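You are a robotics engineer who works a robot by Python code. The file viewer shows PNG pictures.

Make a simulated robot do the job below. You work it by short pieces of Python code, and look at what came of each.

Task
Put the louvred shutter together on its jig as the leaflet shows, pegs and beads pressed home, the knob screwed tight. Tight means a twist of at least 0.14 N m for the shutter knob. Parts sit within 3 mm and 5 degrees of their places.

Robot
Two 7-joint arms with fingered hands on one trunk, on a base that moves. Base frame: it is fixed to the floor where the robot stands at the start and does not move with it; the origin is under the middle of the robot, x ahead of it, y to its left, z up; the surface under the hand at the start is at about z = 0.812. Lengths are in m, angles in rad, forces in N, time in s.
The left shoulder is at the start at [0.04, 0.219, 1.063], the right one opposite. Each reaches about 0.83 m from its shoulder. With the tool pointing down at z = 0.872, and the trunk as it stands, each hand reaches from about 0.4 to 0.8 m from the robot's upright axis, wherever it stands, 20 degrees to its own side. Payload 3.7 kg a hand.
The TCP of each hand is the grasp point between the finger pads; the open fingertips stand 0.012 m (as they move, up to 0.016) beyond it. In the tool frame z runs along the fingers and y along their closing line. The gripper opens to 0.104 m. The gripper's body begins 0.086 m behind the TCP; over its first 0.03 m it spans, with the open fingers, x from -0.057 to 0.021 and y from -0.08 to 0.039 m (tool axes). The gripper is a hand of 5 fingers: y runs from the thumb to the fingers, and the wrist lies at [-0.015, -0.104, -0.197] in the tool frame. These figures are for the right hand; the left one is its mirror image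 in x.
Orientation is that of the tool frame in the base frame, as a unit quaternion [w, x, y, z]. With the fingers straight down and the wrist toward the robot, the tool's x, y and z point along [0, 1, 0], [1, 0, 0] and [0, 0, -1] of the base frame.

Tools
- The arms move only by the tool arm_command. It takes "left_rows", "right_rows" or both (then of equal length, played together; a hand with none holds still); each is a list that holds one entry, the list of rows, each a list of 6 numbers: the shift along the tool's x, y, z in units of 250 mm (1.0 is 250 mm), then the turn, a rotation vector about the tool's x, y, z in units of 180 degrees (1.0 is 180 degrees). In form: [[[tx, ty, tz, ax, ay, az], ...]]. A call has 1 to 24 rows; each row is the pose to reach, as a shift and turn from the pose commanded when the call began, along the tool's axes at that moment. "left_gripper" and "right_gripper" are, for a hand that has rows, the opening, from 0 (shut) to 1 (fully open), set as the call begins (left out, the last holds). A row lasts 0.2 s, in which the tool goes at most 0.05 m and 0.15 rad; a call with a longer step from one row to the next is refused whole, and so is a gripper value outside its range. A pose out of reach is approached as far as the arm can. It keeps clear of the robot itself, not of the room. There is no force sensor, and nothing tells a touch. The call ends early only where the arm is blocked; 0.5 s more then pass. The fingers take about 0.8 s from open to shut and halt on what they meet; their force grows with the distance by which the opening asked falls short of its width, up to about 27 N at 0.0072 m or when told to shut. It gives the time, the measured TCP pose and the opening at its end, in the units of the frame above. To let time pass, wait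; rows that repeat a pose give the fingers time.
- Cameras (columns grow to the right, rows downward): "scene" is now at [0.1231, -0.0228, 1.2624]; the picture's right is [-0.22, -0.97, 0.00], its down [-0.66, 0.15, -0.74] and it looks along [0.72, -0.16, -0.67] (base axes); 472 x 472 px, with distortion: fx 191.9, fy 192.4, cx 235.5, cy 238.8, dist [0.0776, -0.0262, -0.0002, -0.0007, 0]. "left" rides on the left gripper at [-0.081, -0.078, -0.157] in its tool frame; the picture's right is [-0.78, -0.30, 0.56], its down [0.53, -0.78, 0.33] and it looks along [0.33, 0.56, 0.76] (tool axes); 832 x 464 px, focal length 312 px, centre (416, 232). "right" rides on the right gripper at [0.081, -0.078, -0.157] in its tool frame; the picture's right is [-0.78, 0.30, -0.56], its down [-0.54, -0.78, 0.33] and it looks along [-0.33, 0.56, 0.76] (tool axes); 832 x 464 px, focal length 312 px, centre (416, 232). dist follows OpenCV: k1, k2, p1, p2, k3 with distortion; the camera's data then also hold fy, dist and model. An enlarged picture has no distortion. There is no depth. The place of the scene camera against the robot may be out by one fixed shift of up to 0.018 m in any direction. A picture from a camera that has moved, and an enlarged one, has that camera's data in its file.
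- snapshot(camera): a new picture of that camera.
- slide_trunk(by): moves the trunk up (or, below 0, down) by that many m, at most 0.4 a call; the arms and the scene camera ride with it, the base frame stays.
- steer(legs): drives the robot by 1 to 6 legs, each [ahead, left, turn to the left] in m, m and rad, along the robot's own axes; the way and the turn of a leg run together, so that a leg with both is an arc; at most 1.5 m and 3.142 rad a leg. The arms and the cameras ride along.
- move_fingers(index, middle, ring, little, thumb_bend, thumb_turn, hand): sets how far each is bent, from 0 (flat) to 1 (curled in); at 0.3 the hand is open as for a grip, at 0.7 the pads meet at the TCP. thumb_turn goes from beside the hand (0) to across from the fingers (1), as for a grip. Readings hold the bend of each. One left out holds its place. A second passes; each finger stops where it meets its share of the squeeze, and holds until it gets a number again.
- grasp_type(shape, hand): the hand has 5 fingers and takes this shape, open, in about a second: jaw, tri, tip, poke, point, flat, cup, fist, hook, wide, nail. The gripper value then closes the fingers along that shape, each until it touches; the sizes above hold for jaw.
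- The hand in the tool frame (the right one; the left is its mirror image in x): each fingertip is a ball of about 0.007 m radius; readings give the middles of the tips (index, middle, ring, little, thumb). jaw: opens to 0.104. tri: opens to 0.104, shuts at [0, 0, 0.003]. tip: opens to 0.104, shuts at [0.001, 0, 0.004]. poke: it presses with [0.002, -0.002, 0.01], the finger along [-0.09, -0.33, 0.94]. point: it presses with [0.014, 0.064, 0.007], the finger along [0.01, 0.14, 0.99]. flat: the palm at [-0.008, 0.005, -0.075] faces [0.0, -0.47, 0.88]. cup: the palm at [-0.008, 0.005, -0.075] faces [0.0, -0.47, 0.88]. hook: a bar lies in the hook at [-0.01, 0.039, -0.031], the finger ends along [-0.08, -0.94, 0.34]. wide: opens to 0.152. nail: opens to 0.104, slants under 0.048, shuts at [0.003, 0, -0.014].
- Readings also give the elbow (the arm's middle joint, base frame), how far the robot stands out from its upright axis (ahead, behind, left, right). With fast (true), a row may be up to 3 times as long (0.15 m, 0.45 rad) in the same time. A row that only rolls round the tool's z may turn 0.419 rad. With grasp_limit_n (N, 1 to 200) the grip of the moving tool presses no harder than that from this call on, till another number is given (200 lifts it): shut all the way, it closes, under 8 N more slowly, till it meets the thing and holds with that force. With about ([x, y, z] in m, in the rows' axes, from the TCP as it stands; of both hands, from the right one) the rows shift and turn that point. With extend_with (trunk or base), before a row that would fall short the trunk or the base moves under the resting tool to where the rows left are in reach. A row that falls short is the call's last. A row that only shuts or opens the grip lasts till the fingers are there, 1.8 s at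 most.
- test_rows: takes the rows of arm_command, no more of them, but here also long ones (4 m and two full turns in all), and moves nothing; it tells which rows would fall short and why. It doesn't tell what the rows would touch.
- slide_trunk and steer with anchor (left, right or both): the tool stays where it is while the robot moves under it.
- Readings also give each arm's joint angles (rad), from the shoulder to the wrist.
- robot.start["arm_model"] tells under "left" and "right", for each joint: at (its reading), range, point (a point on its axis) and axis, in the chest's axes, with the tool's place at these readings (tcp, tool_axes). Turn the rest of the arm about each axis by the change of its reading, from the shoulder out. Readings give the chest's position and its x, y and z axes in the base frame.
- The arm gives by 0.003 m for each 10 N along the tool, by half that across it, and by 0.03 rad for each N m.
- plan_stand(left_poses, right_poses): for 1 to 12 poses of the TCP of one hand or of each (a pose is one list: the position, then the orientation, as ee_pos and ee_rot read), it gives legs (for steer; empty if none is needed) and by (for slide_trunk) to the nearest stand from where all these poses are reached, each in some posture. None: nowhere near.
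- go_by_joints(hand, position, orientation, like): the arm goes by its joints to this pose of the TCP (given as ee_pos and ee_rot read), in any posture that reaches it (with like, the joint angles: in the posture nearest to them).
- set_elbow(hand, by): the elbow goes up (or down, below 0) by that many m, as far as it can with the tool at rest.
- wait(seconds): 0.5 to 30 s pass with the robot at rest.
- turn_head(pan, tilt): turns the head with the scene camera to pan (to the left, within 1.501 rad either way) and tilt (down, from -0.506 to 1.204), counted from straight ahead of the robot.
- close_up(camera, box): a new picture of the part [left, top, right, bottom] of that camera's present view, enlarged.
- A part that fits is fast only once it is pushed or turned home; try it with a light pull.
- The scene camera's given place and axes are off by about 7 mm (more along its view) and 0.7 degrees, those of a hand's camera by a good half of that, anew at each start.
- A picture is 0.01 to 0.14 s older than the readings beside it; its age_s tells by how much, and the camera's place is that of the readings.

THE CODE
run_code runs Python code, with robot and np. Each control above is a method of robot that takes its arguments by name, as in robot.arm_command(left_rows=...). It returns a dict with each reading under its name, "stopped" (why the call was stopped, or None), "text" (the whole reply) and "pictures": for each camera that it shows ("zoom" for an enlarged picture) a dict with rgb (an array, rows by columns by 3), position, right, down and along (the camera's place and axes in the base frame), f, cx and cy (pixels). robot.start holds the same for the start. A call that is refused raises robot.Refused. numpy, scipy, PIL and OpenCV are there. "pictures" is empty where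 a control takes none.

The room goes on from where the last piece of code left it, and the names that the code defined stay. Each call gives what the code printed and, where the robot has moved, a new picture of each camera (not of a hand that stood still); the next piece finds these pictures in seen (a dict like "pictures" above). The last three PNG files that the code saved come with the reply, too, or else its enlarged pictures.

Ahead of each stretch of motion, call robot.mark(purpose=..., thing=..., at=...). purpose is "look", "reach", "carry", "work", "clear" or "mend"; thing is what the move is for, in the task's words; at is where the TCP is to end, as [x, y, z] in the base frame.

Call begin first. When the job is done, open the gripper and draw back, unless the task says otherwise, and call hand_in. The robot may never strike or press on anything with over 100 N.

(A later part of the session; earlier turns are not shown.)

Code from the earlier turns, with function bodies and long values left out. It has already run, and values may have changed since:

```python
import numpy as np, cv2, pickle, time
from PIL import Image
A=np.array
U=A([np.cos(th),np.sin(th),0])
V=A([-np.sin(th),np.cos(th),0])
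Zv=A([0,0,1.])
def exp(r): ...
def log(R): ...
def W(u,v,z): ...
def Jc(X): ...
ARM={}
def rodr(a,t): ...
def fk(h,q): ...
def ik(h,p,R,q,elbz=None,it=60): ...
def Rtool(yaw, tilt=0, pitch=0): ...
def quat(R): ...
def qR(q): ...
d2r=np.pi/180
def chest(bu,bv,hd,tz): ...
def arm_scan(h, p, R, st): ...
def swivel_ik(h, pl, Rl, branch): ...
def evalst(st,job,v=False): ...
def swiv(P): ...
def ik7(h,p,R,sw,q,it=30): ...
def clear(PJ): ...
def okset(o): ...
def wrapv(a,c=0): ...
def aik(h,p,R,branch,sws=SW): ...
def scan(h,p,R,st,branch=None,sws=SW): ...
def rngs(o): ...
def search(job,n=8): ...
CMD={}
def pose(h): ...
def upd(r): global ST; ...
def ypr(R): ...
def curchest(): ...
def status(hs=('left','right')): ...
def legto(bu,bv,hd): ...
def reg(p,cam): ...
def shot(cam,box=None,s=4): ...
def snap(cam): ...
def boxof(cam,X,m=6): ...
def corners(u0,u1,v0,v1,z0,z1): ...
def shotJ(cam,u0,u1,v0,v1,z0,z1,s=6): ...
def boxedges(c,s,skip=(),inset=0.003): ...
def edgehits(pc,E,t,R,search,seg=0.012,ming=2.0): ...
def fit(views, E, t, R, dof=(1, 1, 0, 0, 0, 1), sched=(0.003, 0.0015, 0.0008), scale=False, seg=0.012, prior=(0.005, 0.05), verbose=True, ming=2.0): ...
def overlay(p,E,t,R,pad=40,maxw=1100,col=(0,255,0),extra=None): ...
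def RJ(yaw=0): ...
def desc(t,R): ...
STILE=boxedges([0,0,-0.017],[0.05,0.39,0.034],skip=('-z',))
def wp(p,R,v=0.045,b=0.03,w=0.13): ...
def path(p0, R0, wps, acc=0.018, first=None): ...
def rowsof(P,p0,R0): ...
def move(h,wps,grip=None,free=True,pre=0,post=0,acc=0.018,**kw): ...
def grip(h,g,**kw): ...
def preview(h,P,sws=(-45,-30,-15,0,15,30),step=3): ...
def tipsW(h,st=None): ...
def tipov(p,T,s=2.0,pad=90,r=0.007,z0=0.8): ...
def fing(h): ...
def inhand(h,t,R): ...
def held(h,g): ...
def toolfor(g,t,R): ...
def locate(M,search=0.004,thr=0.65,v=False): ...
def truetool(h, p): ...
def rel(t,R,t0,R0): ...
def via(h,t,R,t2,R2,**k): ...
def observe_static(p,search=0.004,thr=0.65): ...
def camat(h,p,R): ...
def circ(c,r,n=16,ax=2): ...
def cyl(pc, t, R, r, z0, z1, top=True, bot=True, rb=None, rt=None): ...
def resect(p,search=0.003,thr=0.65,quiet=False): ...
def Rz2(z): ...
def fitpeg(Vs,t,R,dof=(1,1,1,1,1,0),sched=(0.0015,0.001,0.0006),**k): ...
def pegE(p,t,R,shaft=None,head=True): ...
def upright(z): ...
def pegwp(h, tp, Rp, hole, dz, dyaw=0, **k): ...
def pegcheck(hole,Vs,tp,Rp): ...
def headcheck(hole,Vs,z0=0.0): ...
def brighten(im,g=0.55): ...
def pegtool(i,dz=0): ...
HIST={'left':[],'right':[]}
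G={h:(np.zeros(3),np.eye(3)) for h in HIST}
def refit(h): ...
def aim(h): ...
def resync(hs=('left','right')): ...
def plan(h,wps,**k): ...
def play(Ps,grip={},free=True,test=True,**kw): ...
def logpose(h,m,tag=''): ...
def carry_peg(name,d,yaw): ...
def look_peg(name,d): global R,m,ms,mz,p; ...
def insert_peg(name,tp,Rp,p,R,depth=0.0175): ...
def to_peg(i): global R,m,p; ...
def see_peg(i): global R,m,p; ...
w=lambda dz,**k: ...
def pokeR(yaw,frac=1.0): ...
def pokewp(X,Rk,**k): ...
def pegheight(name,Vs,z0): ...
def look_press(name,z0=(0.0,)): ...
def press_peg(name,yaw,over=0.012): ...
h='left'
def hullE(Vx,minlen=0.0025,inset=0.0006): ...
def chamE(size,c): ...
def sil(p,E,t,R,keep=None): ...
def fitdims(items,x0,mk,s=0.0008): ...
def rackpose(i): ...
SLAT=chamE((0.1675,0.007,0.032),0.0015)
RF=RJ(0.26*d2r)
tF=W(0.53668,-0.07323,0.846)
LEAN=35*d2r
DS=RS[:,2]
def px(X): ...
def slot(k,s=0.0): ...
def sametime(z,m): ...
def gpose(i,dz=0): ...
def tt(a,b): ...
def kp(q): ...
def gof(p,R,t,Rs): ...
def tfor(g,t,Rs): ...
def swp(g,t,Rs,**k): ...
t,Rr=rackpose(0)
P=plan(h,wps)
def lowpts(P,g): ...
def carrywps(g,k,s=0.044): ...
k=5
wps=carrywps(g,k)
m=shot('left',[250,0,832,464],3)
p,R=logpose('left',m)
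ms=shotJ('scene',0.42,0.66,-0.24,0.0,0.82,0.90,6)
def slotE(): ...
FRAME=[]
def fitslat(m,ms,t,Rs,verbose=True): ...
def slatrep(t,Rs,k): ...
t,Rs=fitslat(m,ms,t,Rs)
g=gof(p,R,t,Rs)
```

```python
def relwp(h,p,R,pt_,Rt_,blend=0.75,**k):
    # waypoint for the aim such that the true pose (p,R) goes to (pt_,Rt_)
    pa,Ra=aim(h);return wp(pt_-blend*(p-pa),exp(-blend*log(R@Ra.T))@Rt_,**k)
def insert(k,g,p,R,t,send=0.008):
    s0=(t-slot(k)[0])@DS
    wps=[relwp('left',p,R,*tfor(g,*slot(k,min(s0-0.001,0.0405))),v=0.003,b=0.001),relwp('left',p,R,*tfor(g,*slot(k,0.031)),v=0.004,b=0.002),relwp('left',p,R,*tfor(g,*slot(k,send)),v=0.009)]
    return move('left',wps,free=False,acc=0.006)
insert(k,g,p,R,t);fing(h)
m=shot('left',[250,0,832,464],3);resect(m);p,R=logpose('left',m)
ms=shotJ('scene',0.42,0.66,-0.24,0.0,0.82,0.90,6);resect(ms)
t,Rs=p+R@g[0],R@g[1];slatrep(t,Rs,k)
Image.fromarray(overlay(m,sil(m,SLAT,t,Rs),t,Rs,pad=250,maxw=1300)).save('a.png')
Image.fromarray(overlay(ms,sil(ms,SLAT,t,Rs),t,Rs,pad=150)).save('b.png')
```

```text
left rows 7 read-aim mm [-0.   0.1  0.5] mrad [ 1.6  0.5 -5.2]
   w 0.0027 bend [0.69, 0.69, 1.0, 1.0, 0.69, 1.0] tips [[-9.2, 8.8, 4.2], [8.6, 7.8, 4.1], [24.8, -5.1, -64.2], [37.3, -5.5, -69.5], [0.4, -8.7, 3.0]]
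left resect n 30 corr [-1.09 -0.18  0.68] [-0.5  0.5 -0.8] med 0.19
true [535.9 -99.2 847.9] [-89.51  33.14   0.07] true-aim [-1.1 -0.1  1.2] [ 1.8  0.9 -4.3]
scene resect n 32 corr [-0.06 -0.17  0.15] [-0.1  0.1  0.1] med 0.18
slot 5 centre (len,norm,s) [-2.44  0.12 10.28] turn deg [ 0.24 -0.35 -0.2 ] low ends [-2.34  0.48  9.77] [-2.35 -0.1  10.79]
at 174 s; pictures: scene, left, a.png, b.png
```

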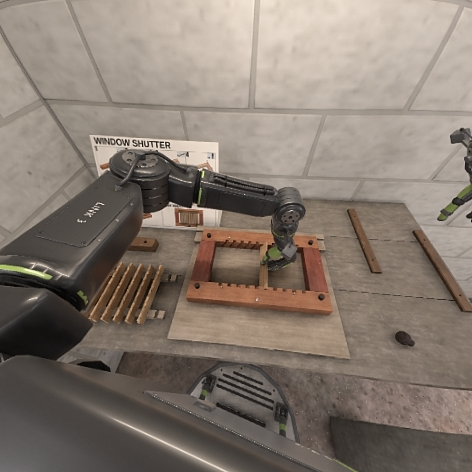

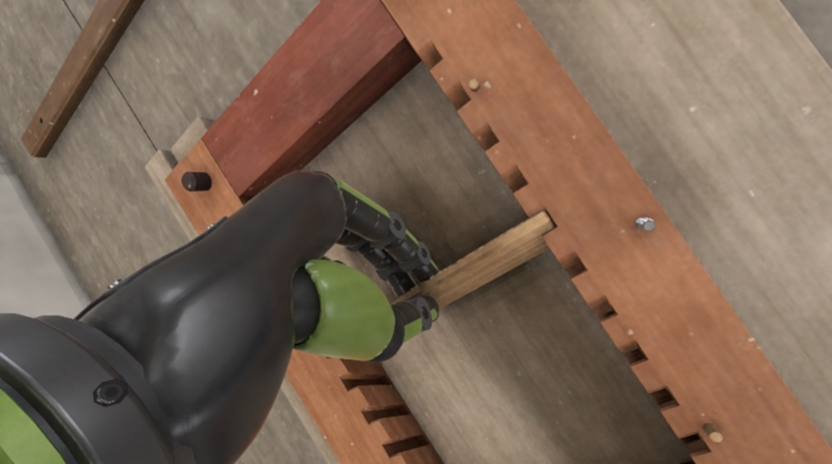

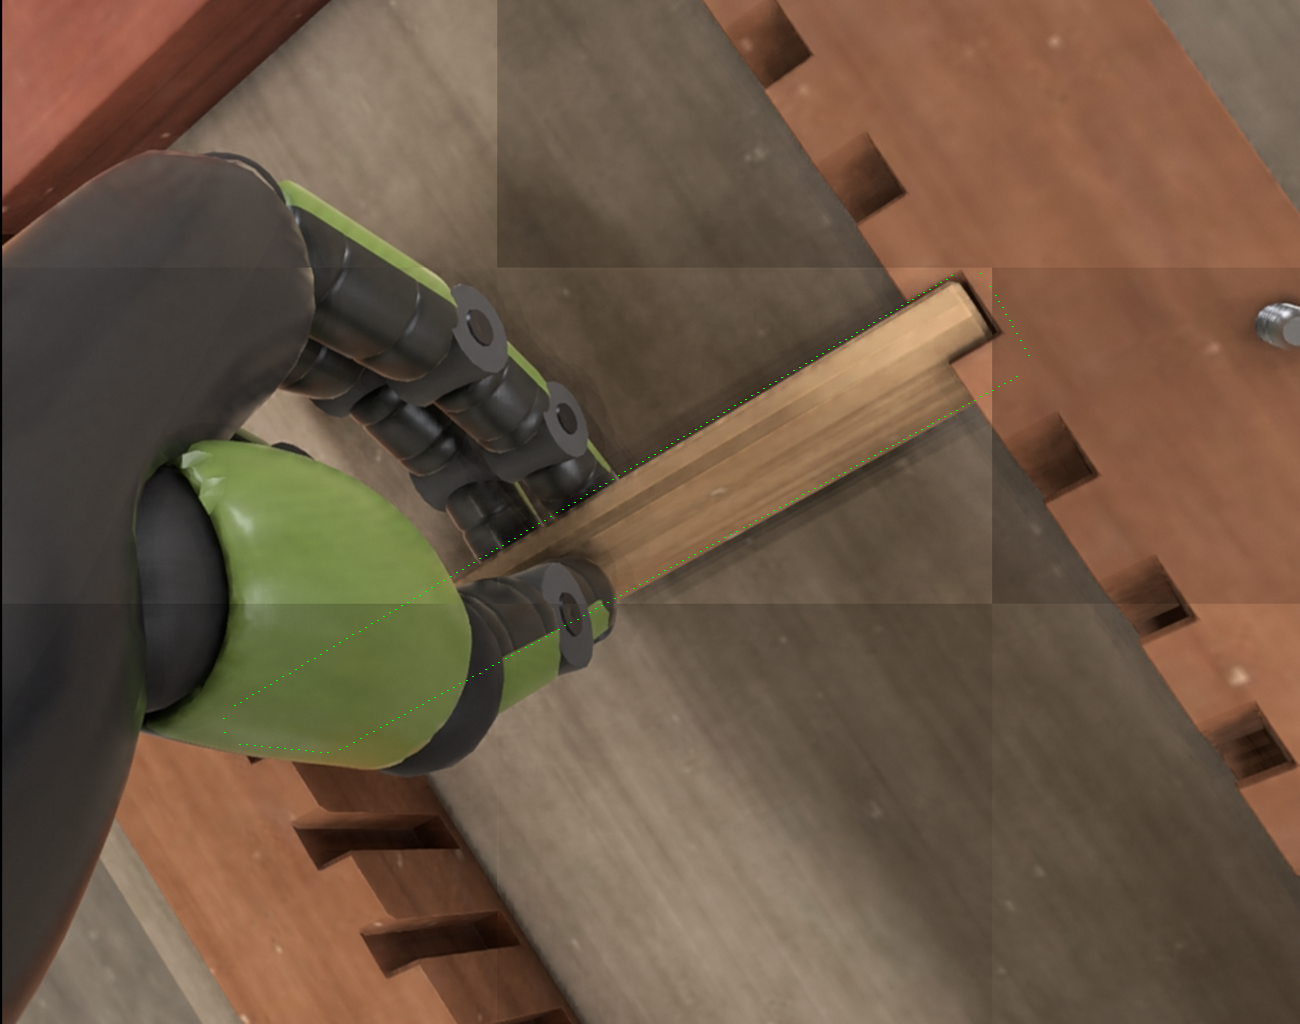

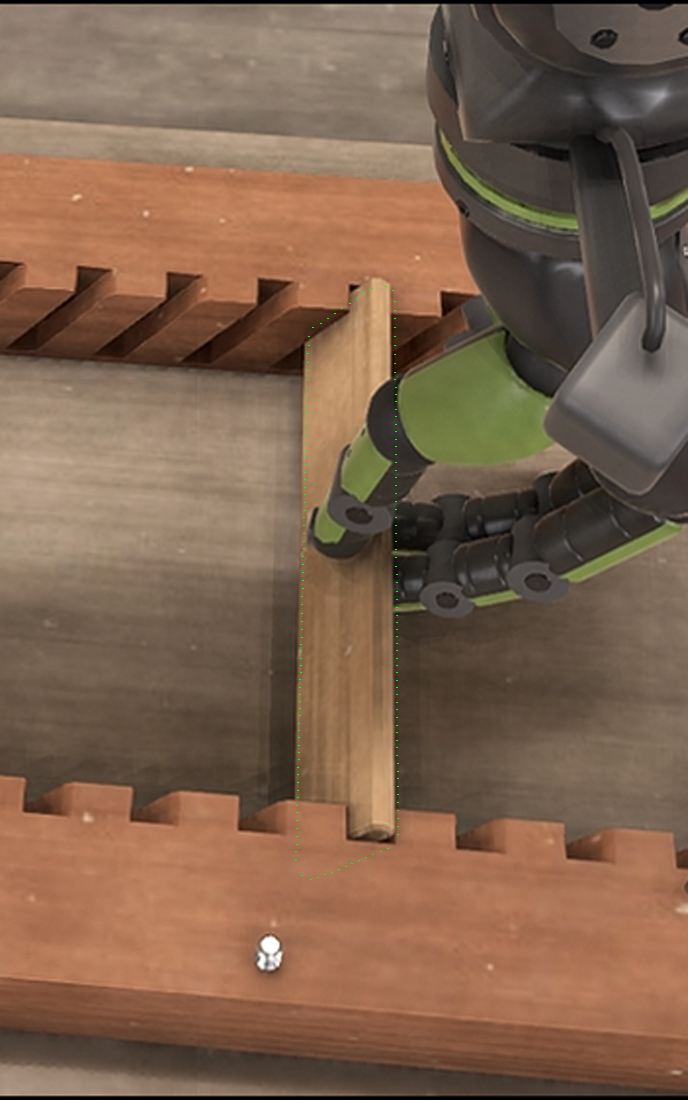

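```python
LOG=[]
def rawerr(h,p,R,tag):
    e=Jc(p-CMD[h][0])*1000;r=Jc(log(R@CMD[h][1].T))*1000;LOG.append((tag,e,r));print(tag,'true-CMD',np.round(e,1),np.round(r,1))
rawerr(h,p,R,'ins5')
OPEN=0.0115/0.104
def gpose(i,dz=0):
    t,R=rackpose(i);return t+A([0,0,0.012+dz]),Rtool(-89.75*d2r)
def to_slat(i,dz=0.0):
    pa,Ra=aim('left');pg,Rg=gpose(i,dz);p1=pa+DS*((0.892-pa[2])/DS[2])*1.0
    p1=pa+DS*0.02;p1[2]=0.892
    wps=[wp(p1,Ra,b=0.03,v=0.03),wp(A([pg[0],pg[1],0.886]),Rg,b=0.028),wp(pg,Rg,v=0.018)]
    return wps
wps=to_slat(1);P=plan(h,wps);print(len(P))
for p_,R_ in P: print(np.round(Jc(G[h][1]@p_+G[h][0])*1000),round(ypr(R_)[1]),end='; ')
```

```text
ins5 true-CMD [0.2 0.3 0.7] [ 2.7 -0.6 -5.5]
13
[ 537. -102.  858.] 33; [ 535. -102.  884.] 32; [522. -65. 891.] 29; [509. -25. 890.] 25; [496.  15. 890.] 21; [482.  55. 889.] 17; [469.  95. 888.] 13; [456. 135. 888.] 9; [443. 175. 887.] 5; [430. 214. 884.] 1; [425. 228. 862.] 0; [425. 228. 845.] 0; [425. 228. 834.] 0;
at 174 s; pictures: none, as the robot has not moved
```

```python
def to_slat(i,dz=0.0):
    pa,Ra=aim('left');pg,Rg=gpose(i,dz);d=max(0.03,(0.889-pa[2])/DS[2])
    return [wp(pa+DS*d,Ra,b=0.024,v=0.03),wp(A([pg[0],pg[1],0.886]),Rg,b=0.026),wp(pg,Rg,v=0.018)]
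def look_rack(i):
    m=shot('left',[300,0,832,464],2.5);resect(m);p,R=logpose('left',m);rawerr('left',p,R,'pick%d'%i)
    t,Rr=rackpose(i);print('slat in tool',np.round(R.T@(t+[0,0,0.016]-p)*1000,1))
    return m,p,R
def seated(ks,ms,name='b.png'):
    ex=[]
    for k in ks:
        t,Rs=slot(k);kpf=lambda q:abs(q[0])<0.068
        E=sil(ms,SLAT,t,Rs,kpf);ex.append((E,t,Rs,(0,255,0)))
    Image.fromarray(overlay(ms,FRAME[:0]+slotE(),tF,RF,pad=60,col=(0,255,255),extra=ex,maxw=1300)).save(name)
robot.mark(purpose='reach',thing='slat',at=[float(x) for x in gpose(1)[0]])
move(h,to_slat(1),grip=OPEN,pre=2,free=False);fing(h)
m,p,R=look_rack(1)
ms=shotJ('scene',0.42,0.66,-0.26,0.10,0.82,0.85,6);resect(ms);seated([5],ms)
t,Rr=rackpose(1)
Image.fromarray(overlay(m,sil(m,SLAT,t,Rr),t,Rr,pad=150)).save('a.png')
```

```text
left rows 15 read-aim mm [ 0.5 -1.8  1.2] mrad [3.8 2.4 4.4]
   w 0.011 bend [0.65, 0.66, 0.95, 0.96, 0.66, 1.0] tips [[-9.3, 13.2, 4.4], [9.1, 13.0, 3.4], [24.4, -6.2, -56.7], [37.0, -8.3, -62.0], [-0.5, -12.9, 2.9]]
left resect n 13 corr [-0.41 -0.03  0.1 ] [ 0.2  0.3 -1.2] med 0.17
true [425.2 226.1 835.3] [-89.66   0.11  -0.25] true-aim [ 0.1 -1.8  1.3] [2.  4.5 1.5]
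pick1 true-CMD [ 1.8 -1.3  1. ] [2.9 3.1 0.3]
slat in tool [-0.1 -1.8 -2.7]
scene resect n 79 corr [ 0.21 -0.24  0.16] [0.2 0.6 0. ] med 0.26
at 179 s; pictures: scene, left, b.png, a.png
```

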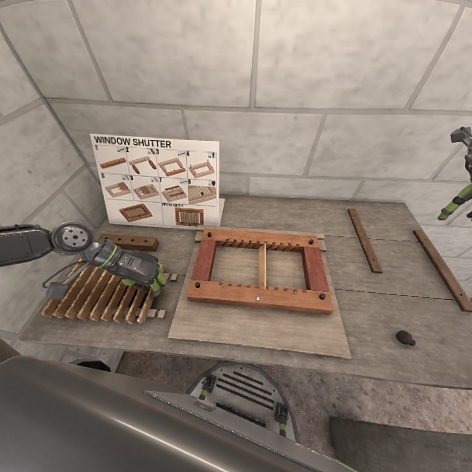

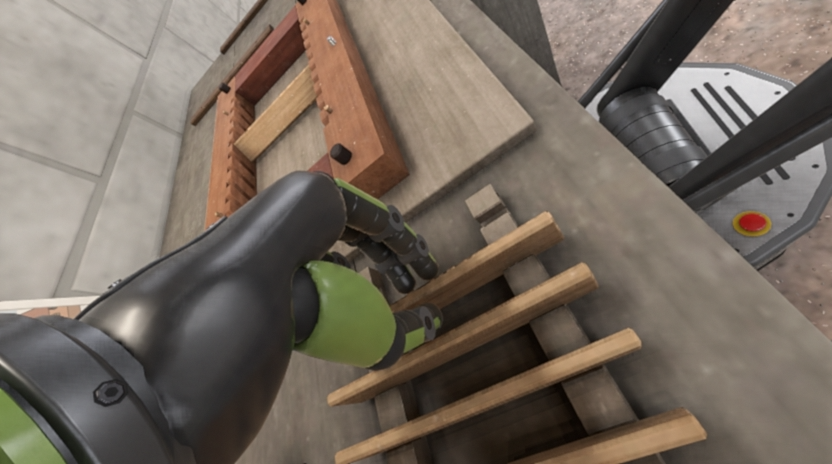

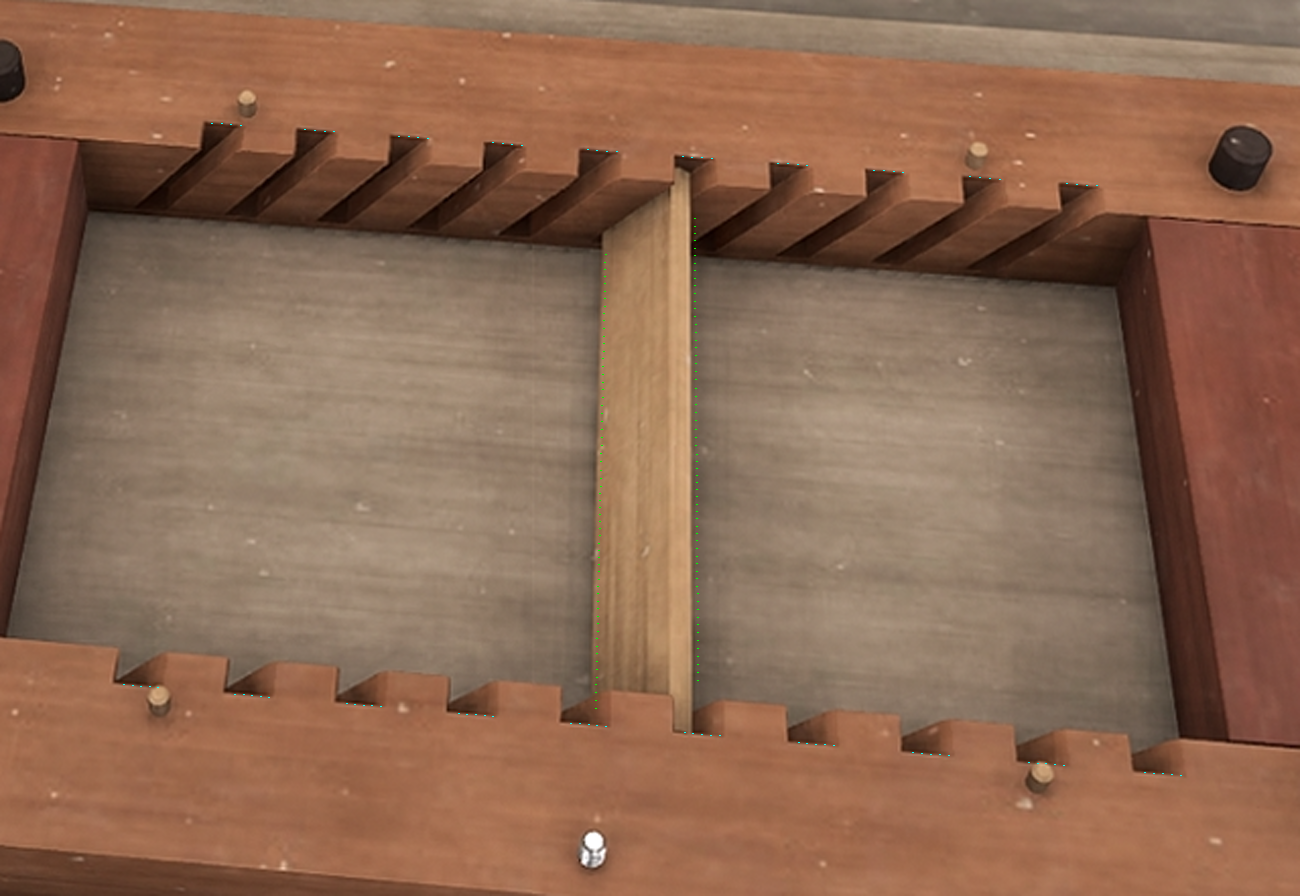

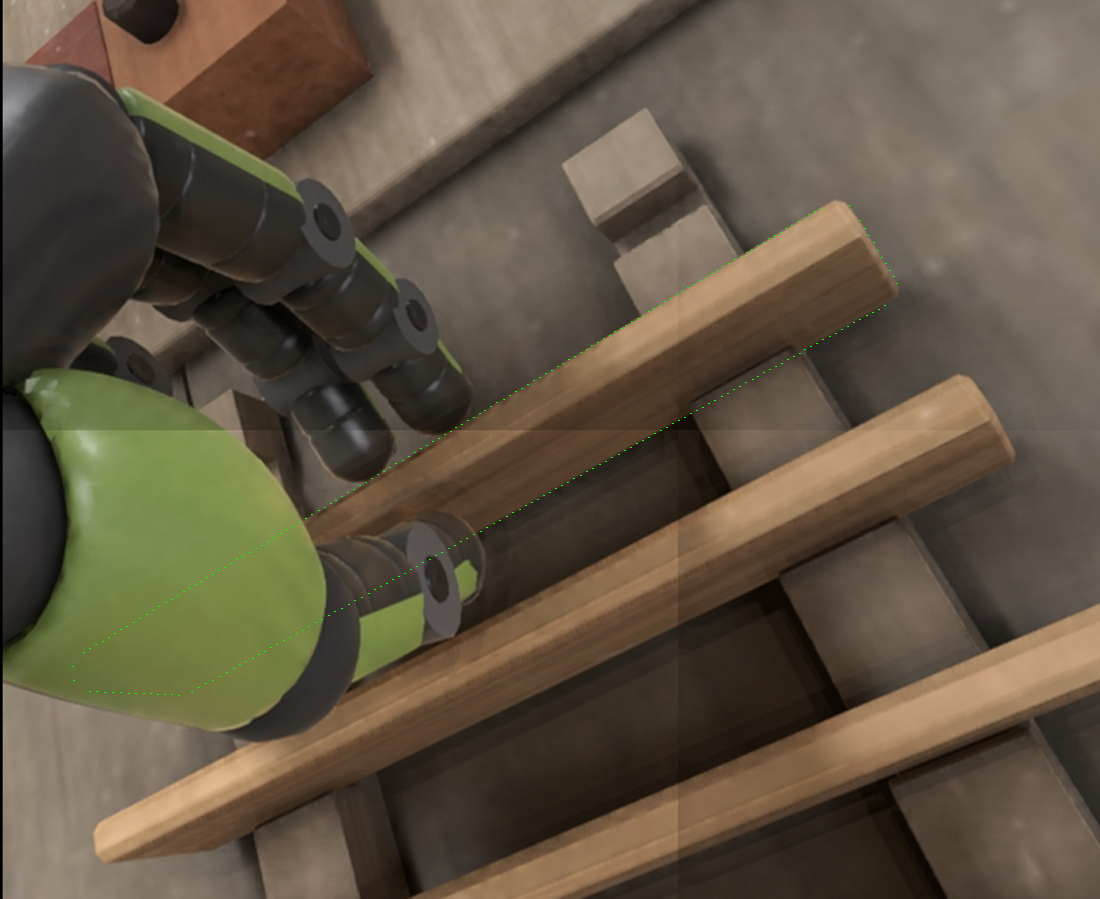

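```python
cm,tr,_=HIST['left'][-1];print('pre raw',np.round(Jc(tr[0]-cm[0])*1000,1),np.round(Jc(log(tr[1]@cm[1].T))*1000,1),'aim-raw',np.round(Jc(G['left'][1]@cm[0]+G['left'][0]-cm[0])*1000,1))
GR=g[1].copy()
def guess_g(i,p,R):
    t,Rr=rackpose(i);q=R.T@(t-p);return A([q[0]-0.0008,-0.0006,q[2]+0.0004]),GR
def pick_carry(i,k,p,R):
    g=guess_g(i,p,R)
    grip('left',0.0,grasp_limit_n=12);fing('left')
    robot.mark(purpose='carry',thing='slat',at=[float(x) for x in tfor(g,*slot(k,0.008))[0]])
    move('left',carrywps(g,k),free=False)
    return g
def look_slot(k,g,show=True):
    m=shot('left',[300,0,760,464],3);resect(m);p,R=logpose('left',m);rawerr('left',p,R,'pre%d'%k)
    v_=Jc(slot(k)[0])[1]
    ms=shotJ('scene',0.42,0.66,v_-0.13,v_+0.09,0.82,0.90,6);resect(ms)
    t,Rs=fitslat(m,ms,p+R@g[0],R@g[1]);slatrep(t,Rs,k);g2=gof(p,R,t,Rs)
    print('in hand',np.round(g2[0]*1000,2),'guess',np.round(g[0]*1000,2),np.round(log(g2[1]@exp([np.pi,0,0]))/d2r,2))
    a=overlay(m,sil(m,SLAT,t,Rs),t,Rs,pad=100,maxw=900);b=overlay(ms,sil(ms,SLAT,t,Rs),t,Rs,pad=120,maxw=800)
    H_=max(a.shape[0],b.shape[0]);Image.fromarray(np.hstack([np.pad(x,((0,H_-x.shape[0]),(0,0),(0,0))) for x in(a,b)])).save('a.png')
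    return g2,p,R,t
k=6;g=pick_carry(1,k,p,R);g,p,R,t=look_slot(k,g)
```

```text
pre raw [ 3.2  1.9 -1.5] [-2.2  3.7  1.5] aim-raw [ 1.3  0.4 -0.5]
left rows 1 read-aim mm [ 0.2 -1.5  0.8] mrad [3.8 2.4 4.4]
   w 0.0024 bend [0.69, 0.69, 0.99, 1.0, 0.69, 1.0] tips [[-7.6, 8.4, 4.0], [9.1, 9.1, 3.7], [25.3, -7.0, -60.8], [34.7, -7.9, -67.9], [-0.2, -9.0, 3.1]]
left rows 13 read-aim mm [ 2.7 -1.   0.6] mrad [1.5 2.4 0.7]
left resect n 27 corr [-0.44  0.68 -1.17] [-0.9  0.1 -0.2] med 0.23
true [ 540.2 -146.1  876.6] [-89.29  32.7   -0.46] true-aim [ 2.3 -0.3 -0.6] [-3.7  4.8  2.5]
pre6 true-CMD [ 3.5  0.  -1.1] [-2.8  3.4  1.3]
scene resect n 27 corr [-0.23 -0.03  0.21] [-0.2  0.   0.1] med 0.12
fit n [12, 29] inl 0.88 mad 0.051 sd [0.08 0.12 0.13 4.27 1.73 1.64] 
slot 6 centre (len,norm,s) [ 2.72 -0.35 45.92] turn deg [-0.64 -0.95  0.01] low ends [ 3.   -0.55 44.53] [ 2.98 -0.51 47.32]
in hand [-0.3  -0.82 11.5 ] guess [-0.81 -0.6  13.71] [1.66 1.67 0.38]
at 184 s; pictures: scene, left, a.png
```

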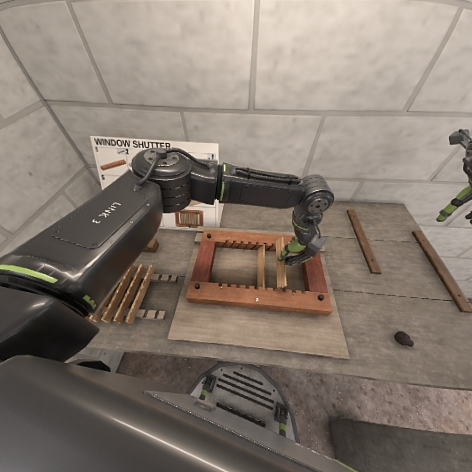

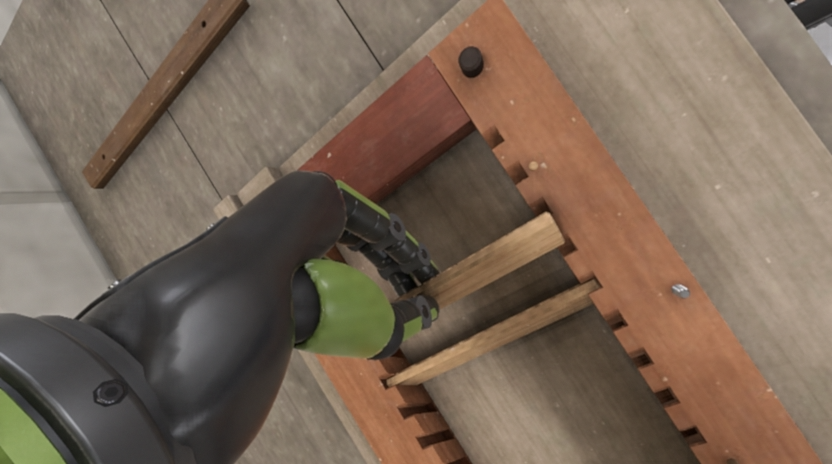

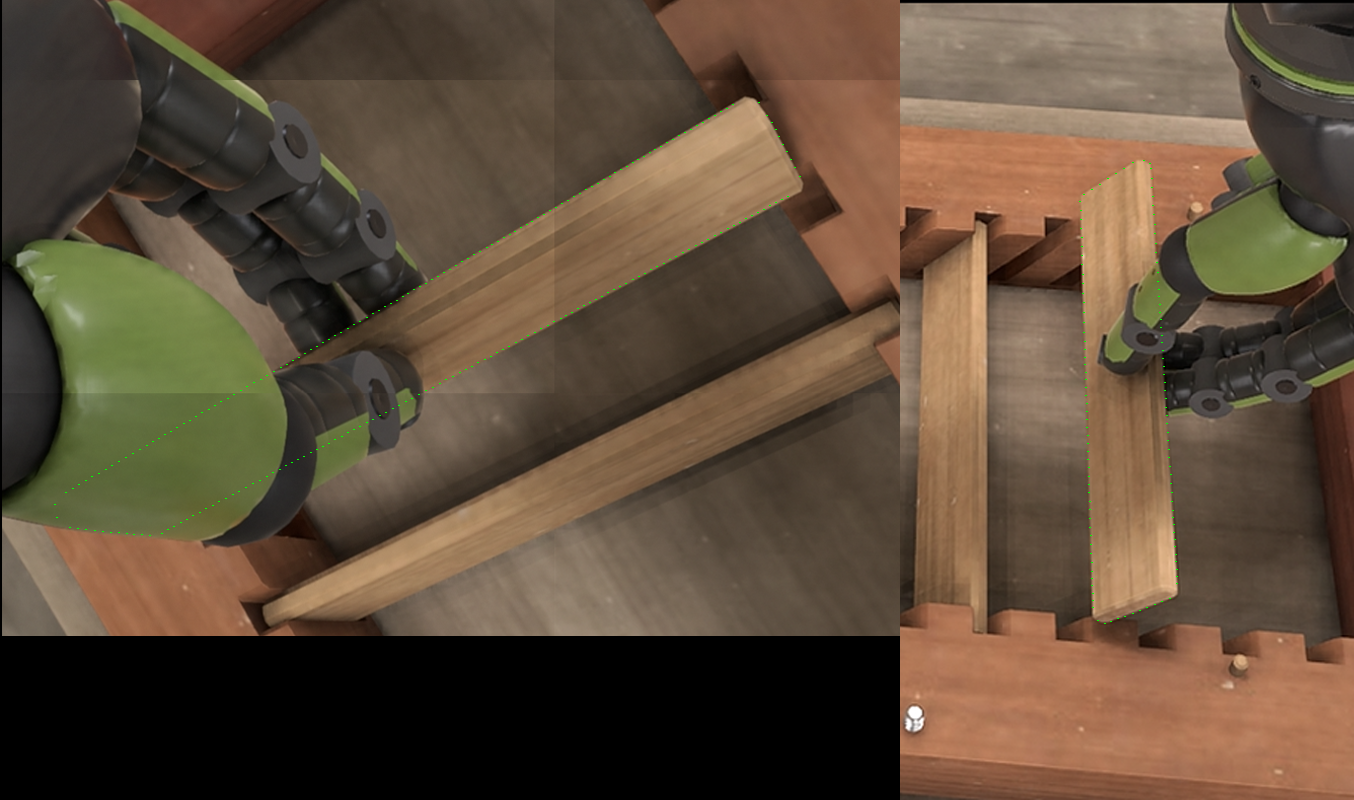

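```python
EINS=(U*0.0001+V*0.0003+Zv*0.0005,0.002*U-0.0005*V-0.004*Zv)
def rawwp(h,pt_,Rt_,e,r,**k):
    Gt,GD=G[h];pc_=pt_-e;Rc=exp(-r)@Rt_;return wp(GD@pc_+Gt,GD@Rc,**k)
def insert(k,g,p,R,t,send=0.008):
    s0=(t-slot(k)[0])@DS;e0=p-CMD['left'][0];r0=log(R@CMD['left'][1].T);b=0.3
    e,r=b*e0+(1-b)*EINS[0],b*r0+(1-b)*EINS[1]
    wps=[rawwp('left',*tfor(g,*slot(k,min(s0-0.001,0.0405))),e,r,v=0.004,b=0.001),rawwp('left',*tfor(g,*slot(k,0.031)),e,r,v=0.004,b=0.002),rawwp('left',*tfor(g,*slot(k,send)),e,r,v=0.009)]
    return move('left',wps,free=False,acc=0.006)
def look_in(k,g):
    m=shot('left',[300,0,760,464],3);resect(m);p,R=logpose('left',m);rawerr('left',p,R,'ins%d'%k)
    v_=Jc(slot(k)[0])[1]
    ms=shotJ('scene',0.42,0.66,v_-0.13,v_+0.09,0.82,0.90,6);resect(ms)
    t,Rs=p+R@g[0],R@g[1];slatrep(t,Rs,k)
    a=overlay(m,sil(m,SLAT,t,Rs),t,Rs,pad=100,maxw=900);b=overlay(ms,sil(ms,SLAT,t,Rs),t,Rs,pad=120,maxw=800)
    H_=max(a.shape[0],b.shape[0]);Image.fromarray(np.hstack([np.pad(x,((0,H_-x.shape[0]),(0,0),(0,0))) for x in(a,b)])).save('a.png')
    return p,R
insert(k,g,p,R,t);p,R=look_in(k,g)
```

```text
left rows 8 read-aim mm [ 0.1  1.3 -0.5] mrad [-3.6 -2.  -2.6]
left resect n 22 corr [-0.04  0.68  1.04] [0.2 0.  0.2] med 0.15
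true [ 537.8 -122.   845.7] [-89.2   33.21  -1.14] true-aim [0.1 2.  0.6] [-2.7 -1.8 -2.7]
ins6 true-CMD [1.4 2.4 0.1] [-1.8 -3.2 -3.8]
scene resect n 23 corr [-0.04 -0.09  0.04] [-0.  -0.   0.1] med 0.17
slot 6 centre (len,norm,s) [0.31 1.78 6.8 ] turn deg [-0.13 -0.23  0.06] low ends [0.37 1.66 6.47] [0.37 1.83 7.13]
at 186 s; pictures: scene, left, a.png
```

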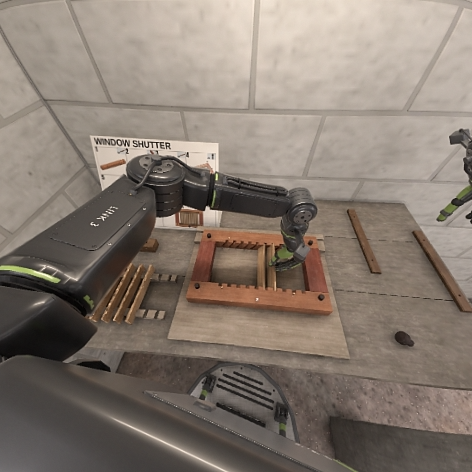

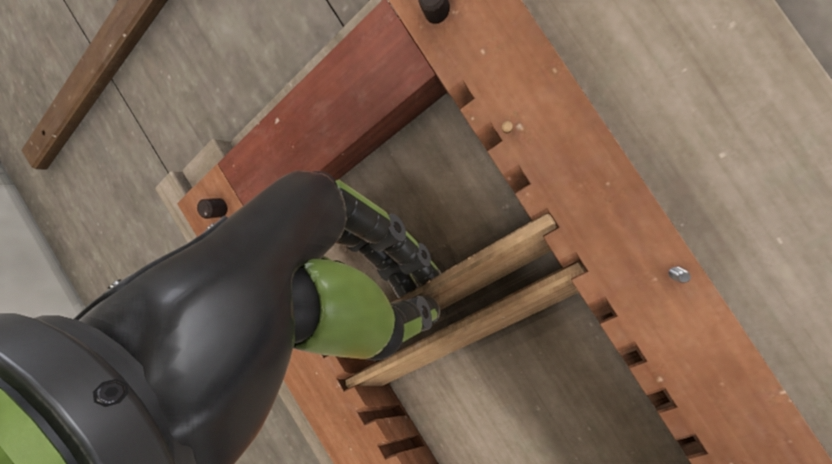

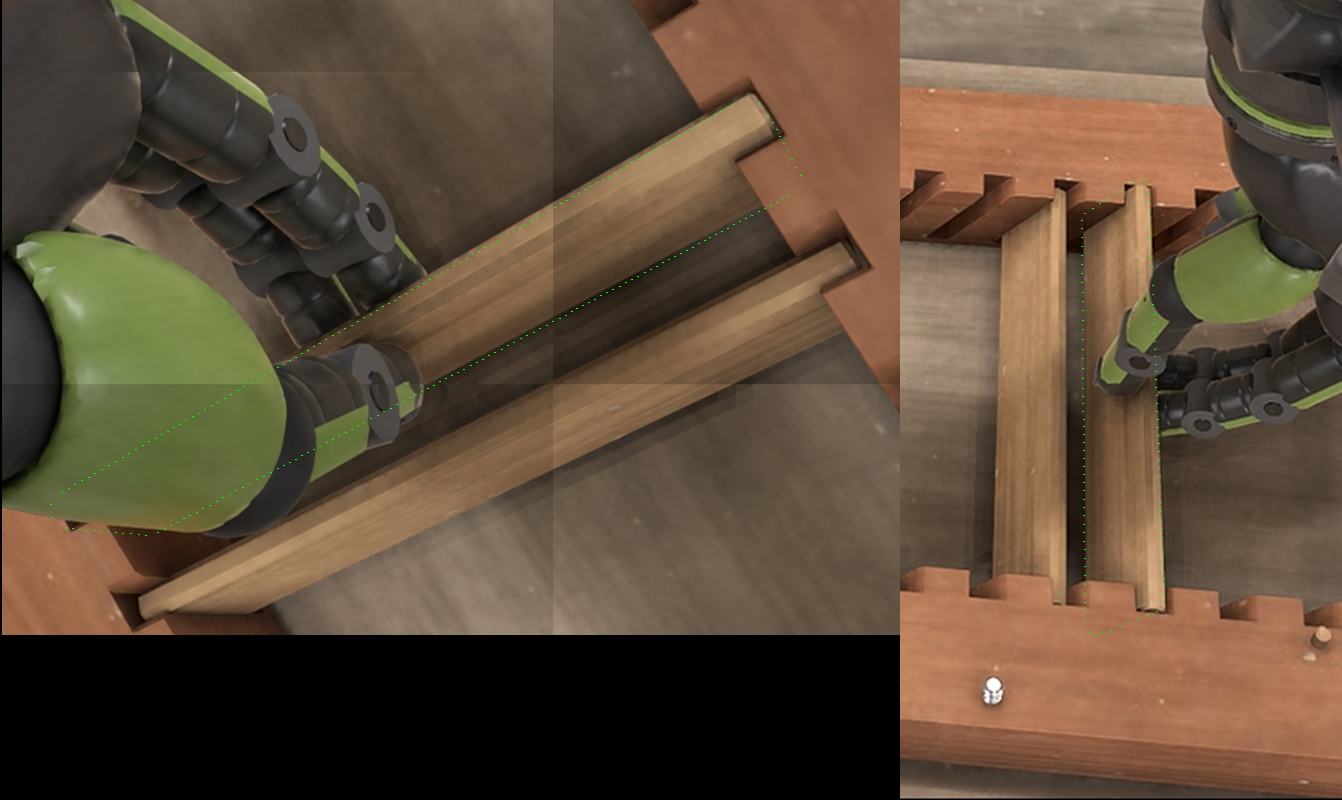

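```python
FFP=V*0.0009-Zv*0.0005
def to_slat(i,dz=0.0):
    pa,Ra=aim('left');pg,Rg=gpose(i,dz);pg=pg+FFP;d=max(0.03,(0.889-pa[2])/DS[2])
    return [wp(pa+DS*d,Ra,b=0.024,v=0.03),wp(A([pg[0],pg[1],0.886]),Rg,b=0.026),wp(pg,Rg,v=0.018)]
def guess_g(i,p,R):
    t,Rr=rackpose(i);q=R.T@(t-p);return A([q[0]-0.0005,-0.0007,q[2]-0.0007]),GR
def carrywps(g,k,s=0.0435):
    pa,Ra=aim('left');p1,R1_=tfor(g,*slot(k,s+0.026));p2,R2_=tfor(g,*slot(k,s));ff=-U*0.0017-V*0.0005+Zv*0.0005
    return [wp([pa[0],pa[1],0.908],Ra,b=0.04),wp(p1+ff,R1_,b=0.025),wp(p2+ff,R2_,v=0.02)]
def next_slat(i,k,done):
    robot.mark(purpose='reach',thing='slat',at=[float(x) for x in gpose(i)[0]])
    move('left',to_slat(i),grip=OPEN,pre=2,free=False)
    m,p,R=look_rack(i)
    ms=shotJ('scene',0.42,0.66,-0.26,0.10,0.82,0.85,6);resect(ms);seated(done,ms)
    t,Rr=rackpose(i);q=R.T@(t+[0,0,0.016]-p)*1000
    Es=[e for e in sil(m,SLAT,t,Rr,kp) if e[0][0]<0]
    t2,R2=fit([m],[Es],t,Rr,dof=(1,1,0,0,0,0),sched=(0.0015,0.0008),verbose=False);d=Jc(t2-t)*1000;print('rack slat off',np.round(d,1))
    if not(abs(q[1])<2.8 and -6.5<q[2]<-1.8 and abs(d).max()<1.8):
        Image.fromarray(overlay(m,sil(m,SLAT,t,Rr),t,Rr,pad=150)).save('a.png');print('CHECK');return None,p,R,None
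    g=pick_carry(i,k,p,R);return look_slot(k,g)
k=7;g,p,R,t=next_slat(2,k,[5,6])
```

```text
left rows 17 read-aim mm [-0.9  3.3 -1.1] mrad [2.  0.2 4.4]
left resect n 11 corr [1.51 0.67 0.19] [1.  0.  0.2] med 0.34
true [425.6 263.8 832.6] [-89.56   0.08  -0.19] true-aim [ 0.6  4.  -0.9] [1.3 3.4 3.4]
pick2 true-CMD [ 2.4  4.5 -1.2] [2.2 2.  2.2]
slat in tool [-0.7  4.8 -5.4]
scene resect n 74 corr [ 0.2  -0.19  0.12] [0.2 0.4 0. ] med 0.22
rack slat off [-0.2 -0.3  0. ]
CHECK
at 190 s; pictures: scene, left, b.png, a.png
```

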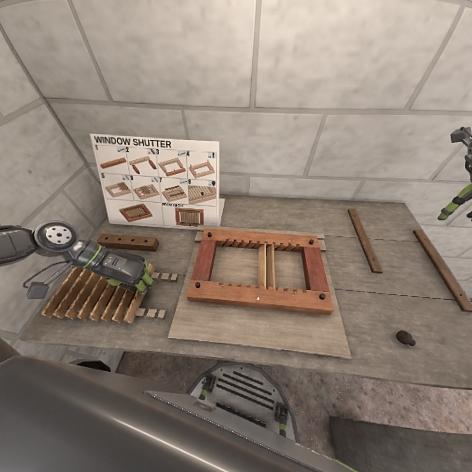

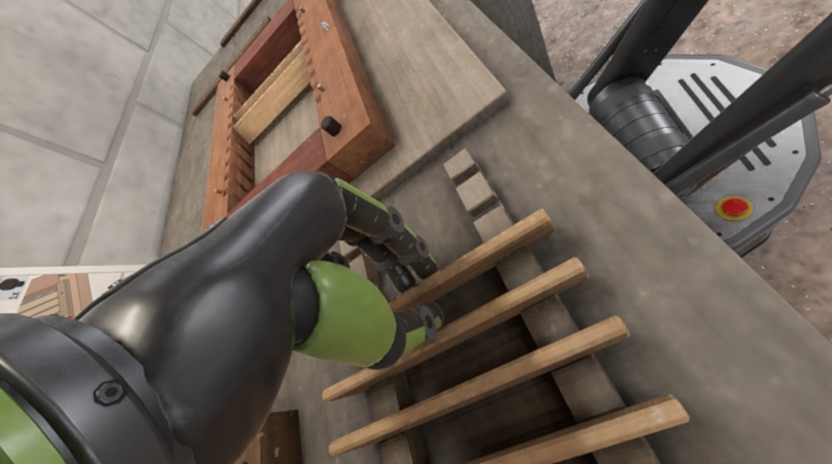

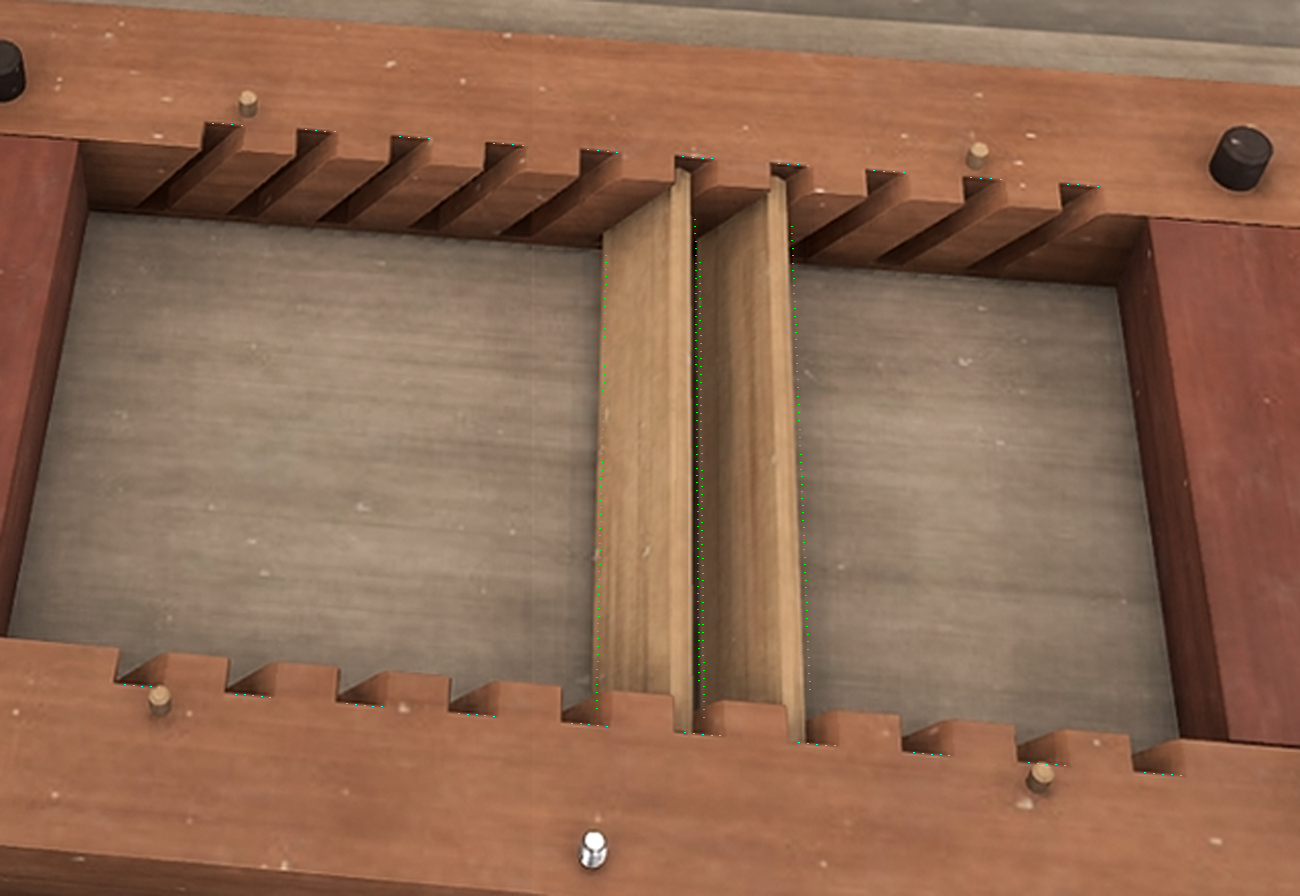

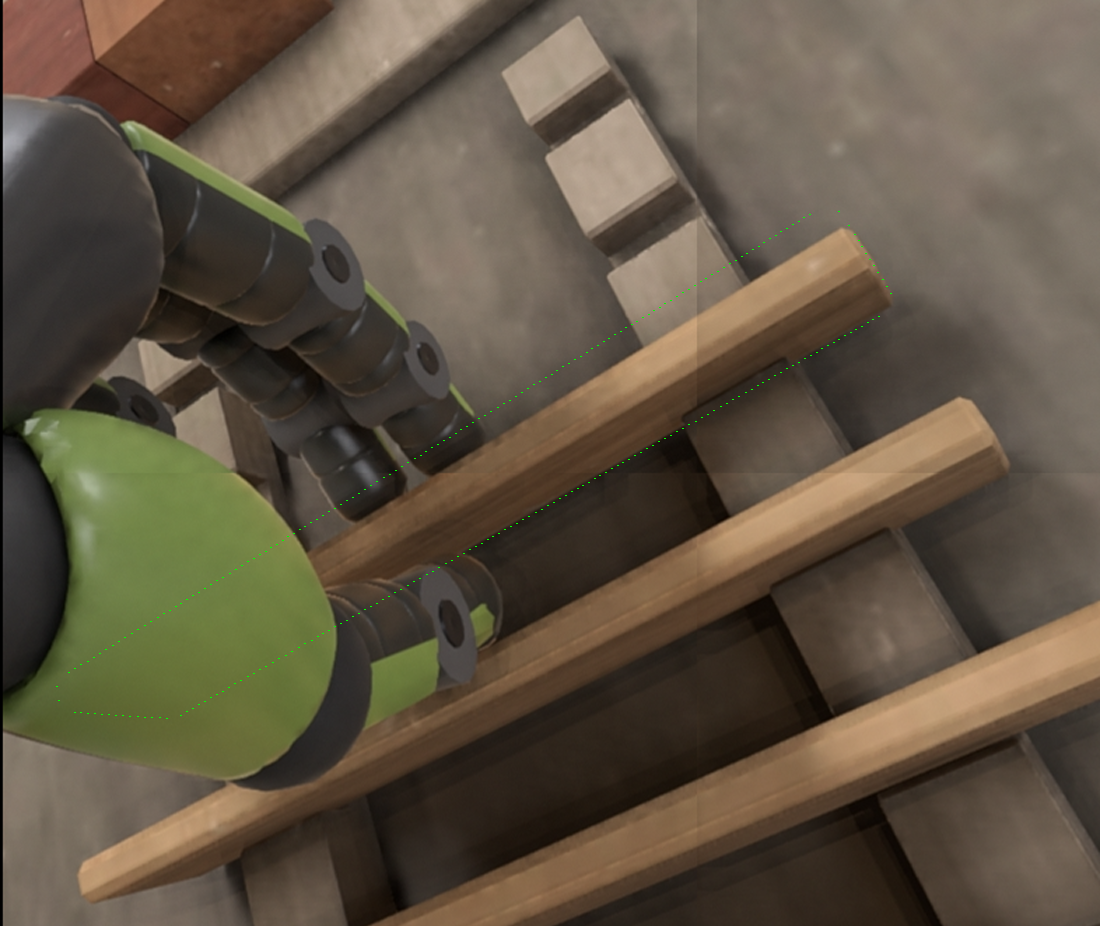

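```python
status(['left']);fing('left')
m=shot('left',[300,0,832,464],2.5);resect(m)
for i in(2,3,4,5):
    t,Rr=rackpose(i);R0_=Rr@exp([-(5*d2r if i==2 else 0),0,0]);t0_=t-Rr[:,2]*0.014+R0_[:,2]*0.014
    Es=[e for e in sil(m,SLAT,t0_,R0_,kp) if e[0][0]<0 or i>2]
    print(i,desc(*fit([m],[Es],t0_,R0_,dof=(1,1,0,1,0,1),sched=(0.002,0.001,0.0006))))
print(ARM['left']['rng'].T)
```

```text
t 190.5 base [ 0.0967 -0.0399] -0.206 chest z 1.1742
left [0.424  0.2631 0.8324] [-89.5    0.11  -0.01] w 0.0106 q [ 1.312  1.751 -1.869  2.039  2.096 -0.84  -1.468] sw 22 elb [0.211 0.484 1.178] clr [0.683 0.181 0.202]
   w 0.0106 bend [0.65, 0.65, 0.95, 0.96, 0.66, 1.0] tips [[-9.3, 12.2, 3.8], [9.1, 13.4, 4.0], [24.6, -6.8, -55.2], [36.1, -7.9, -62.1], [0.4, -13.9, 3.0]]
left resect n 11 corr [1.54 0.63 0.17] [1.  0.1 0.2] med 0.41
fit n [9] inl 1.00 mad 0.016 sd [0.11 0.16 4.73 2.97] 
2 (array([424.9 , 261.01, 821.87]), array([  0.29,   0.01, -10.37]))
fit n [9] inl 1.00 mad 0.021 sd [0.1  0.09 6.38 1.36] 
3 (array([424.61, 290.23, 822.  ]), array([ 0.37,  0.  , -0.22]))
fit n [20] inl 1.00 mad 0.028 sd [0.12 0.04 2.76 0.61] 
4 (array([424.58, 321.17, 822.  ]), array([ 0.31, -0.  ,  0.06]))
fit n [8] inl 1.00 mad 0.018 sd [0.11 0.18 4.1  3.09] 
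5 (array([424.41, 352.19, 822.  ]), array([ 0.29,  0.  , -0.01]))
[[-1.1519 -0.4014 -2.5656  0.0349 -2.8623 -2.0071 -3.002 ]
 [ 2.9671  2.5656  2.5656  2.5133  2.8623  2.0071  3.002 ]]
at 190 s; pictures: 1170_zoom.png, 1171_zoom.png, 1172_zoom.png
```

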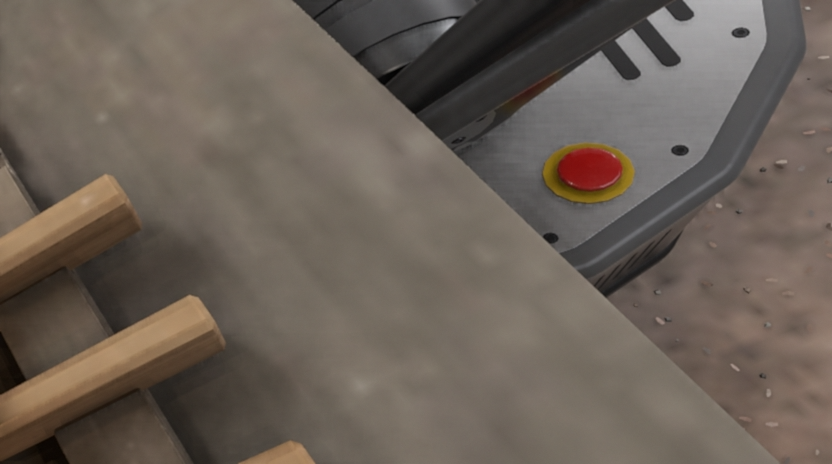

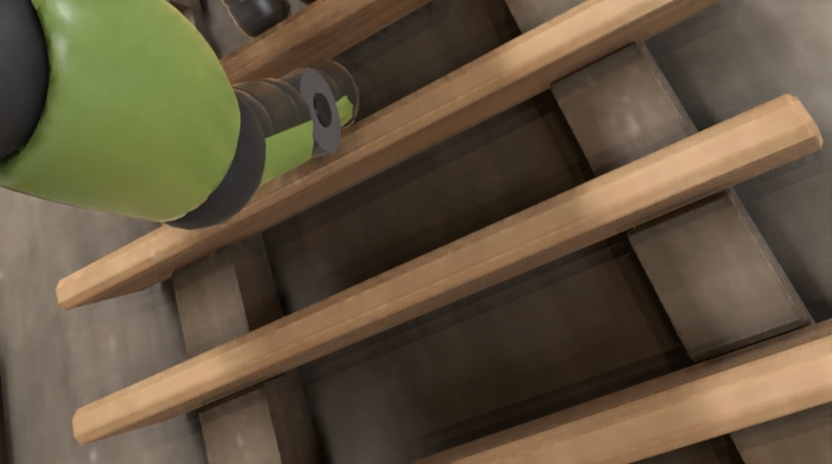

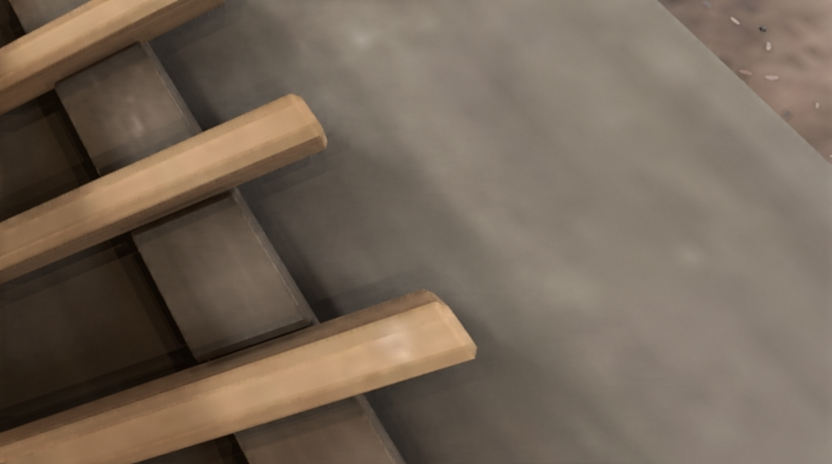

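```python
pa,Ra=aim(h)
robot.mark(purpose='mend',thing='slat',at=[float(x) for x in gpose(2)[0]])
move(h,[wp(pa-V*0.003+Zv*0.001,Ra,v=0.002)],free=False)
m,p,R=look_rack(2)
t,Rr=rackpose(2);Image.fromarray(overlay(m,sil(m,SLAT,t,Rr),t,Rr,pad=150)).save('a.png')
```

```text
left rows 2 read-aim mm [-0.3 -0.3 -0.6] mrad [2.  0.2 4.4]
left resect n 13 corr [ 0.28  0.81 -0.03] [-0.4  0.7  0.3] med 0.20
true [424.9 257.3 833.9] [-89.59   0.19  -0.12] true-aim [ 0.   0.5 -0.6] [3.3 2.1 2.7]
pick2 true-CMD [ 1.8  1.  -0.9] [4.3 0.7 1.5]
slat in tool [-0.  -1.6 -4.1]
at 192 s; pictures: scene, left, a.png
```

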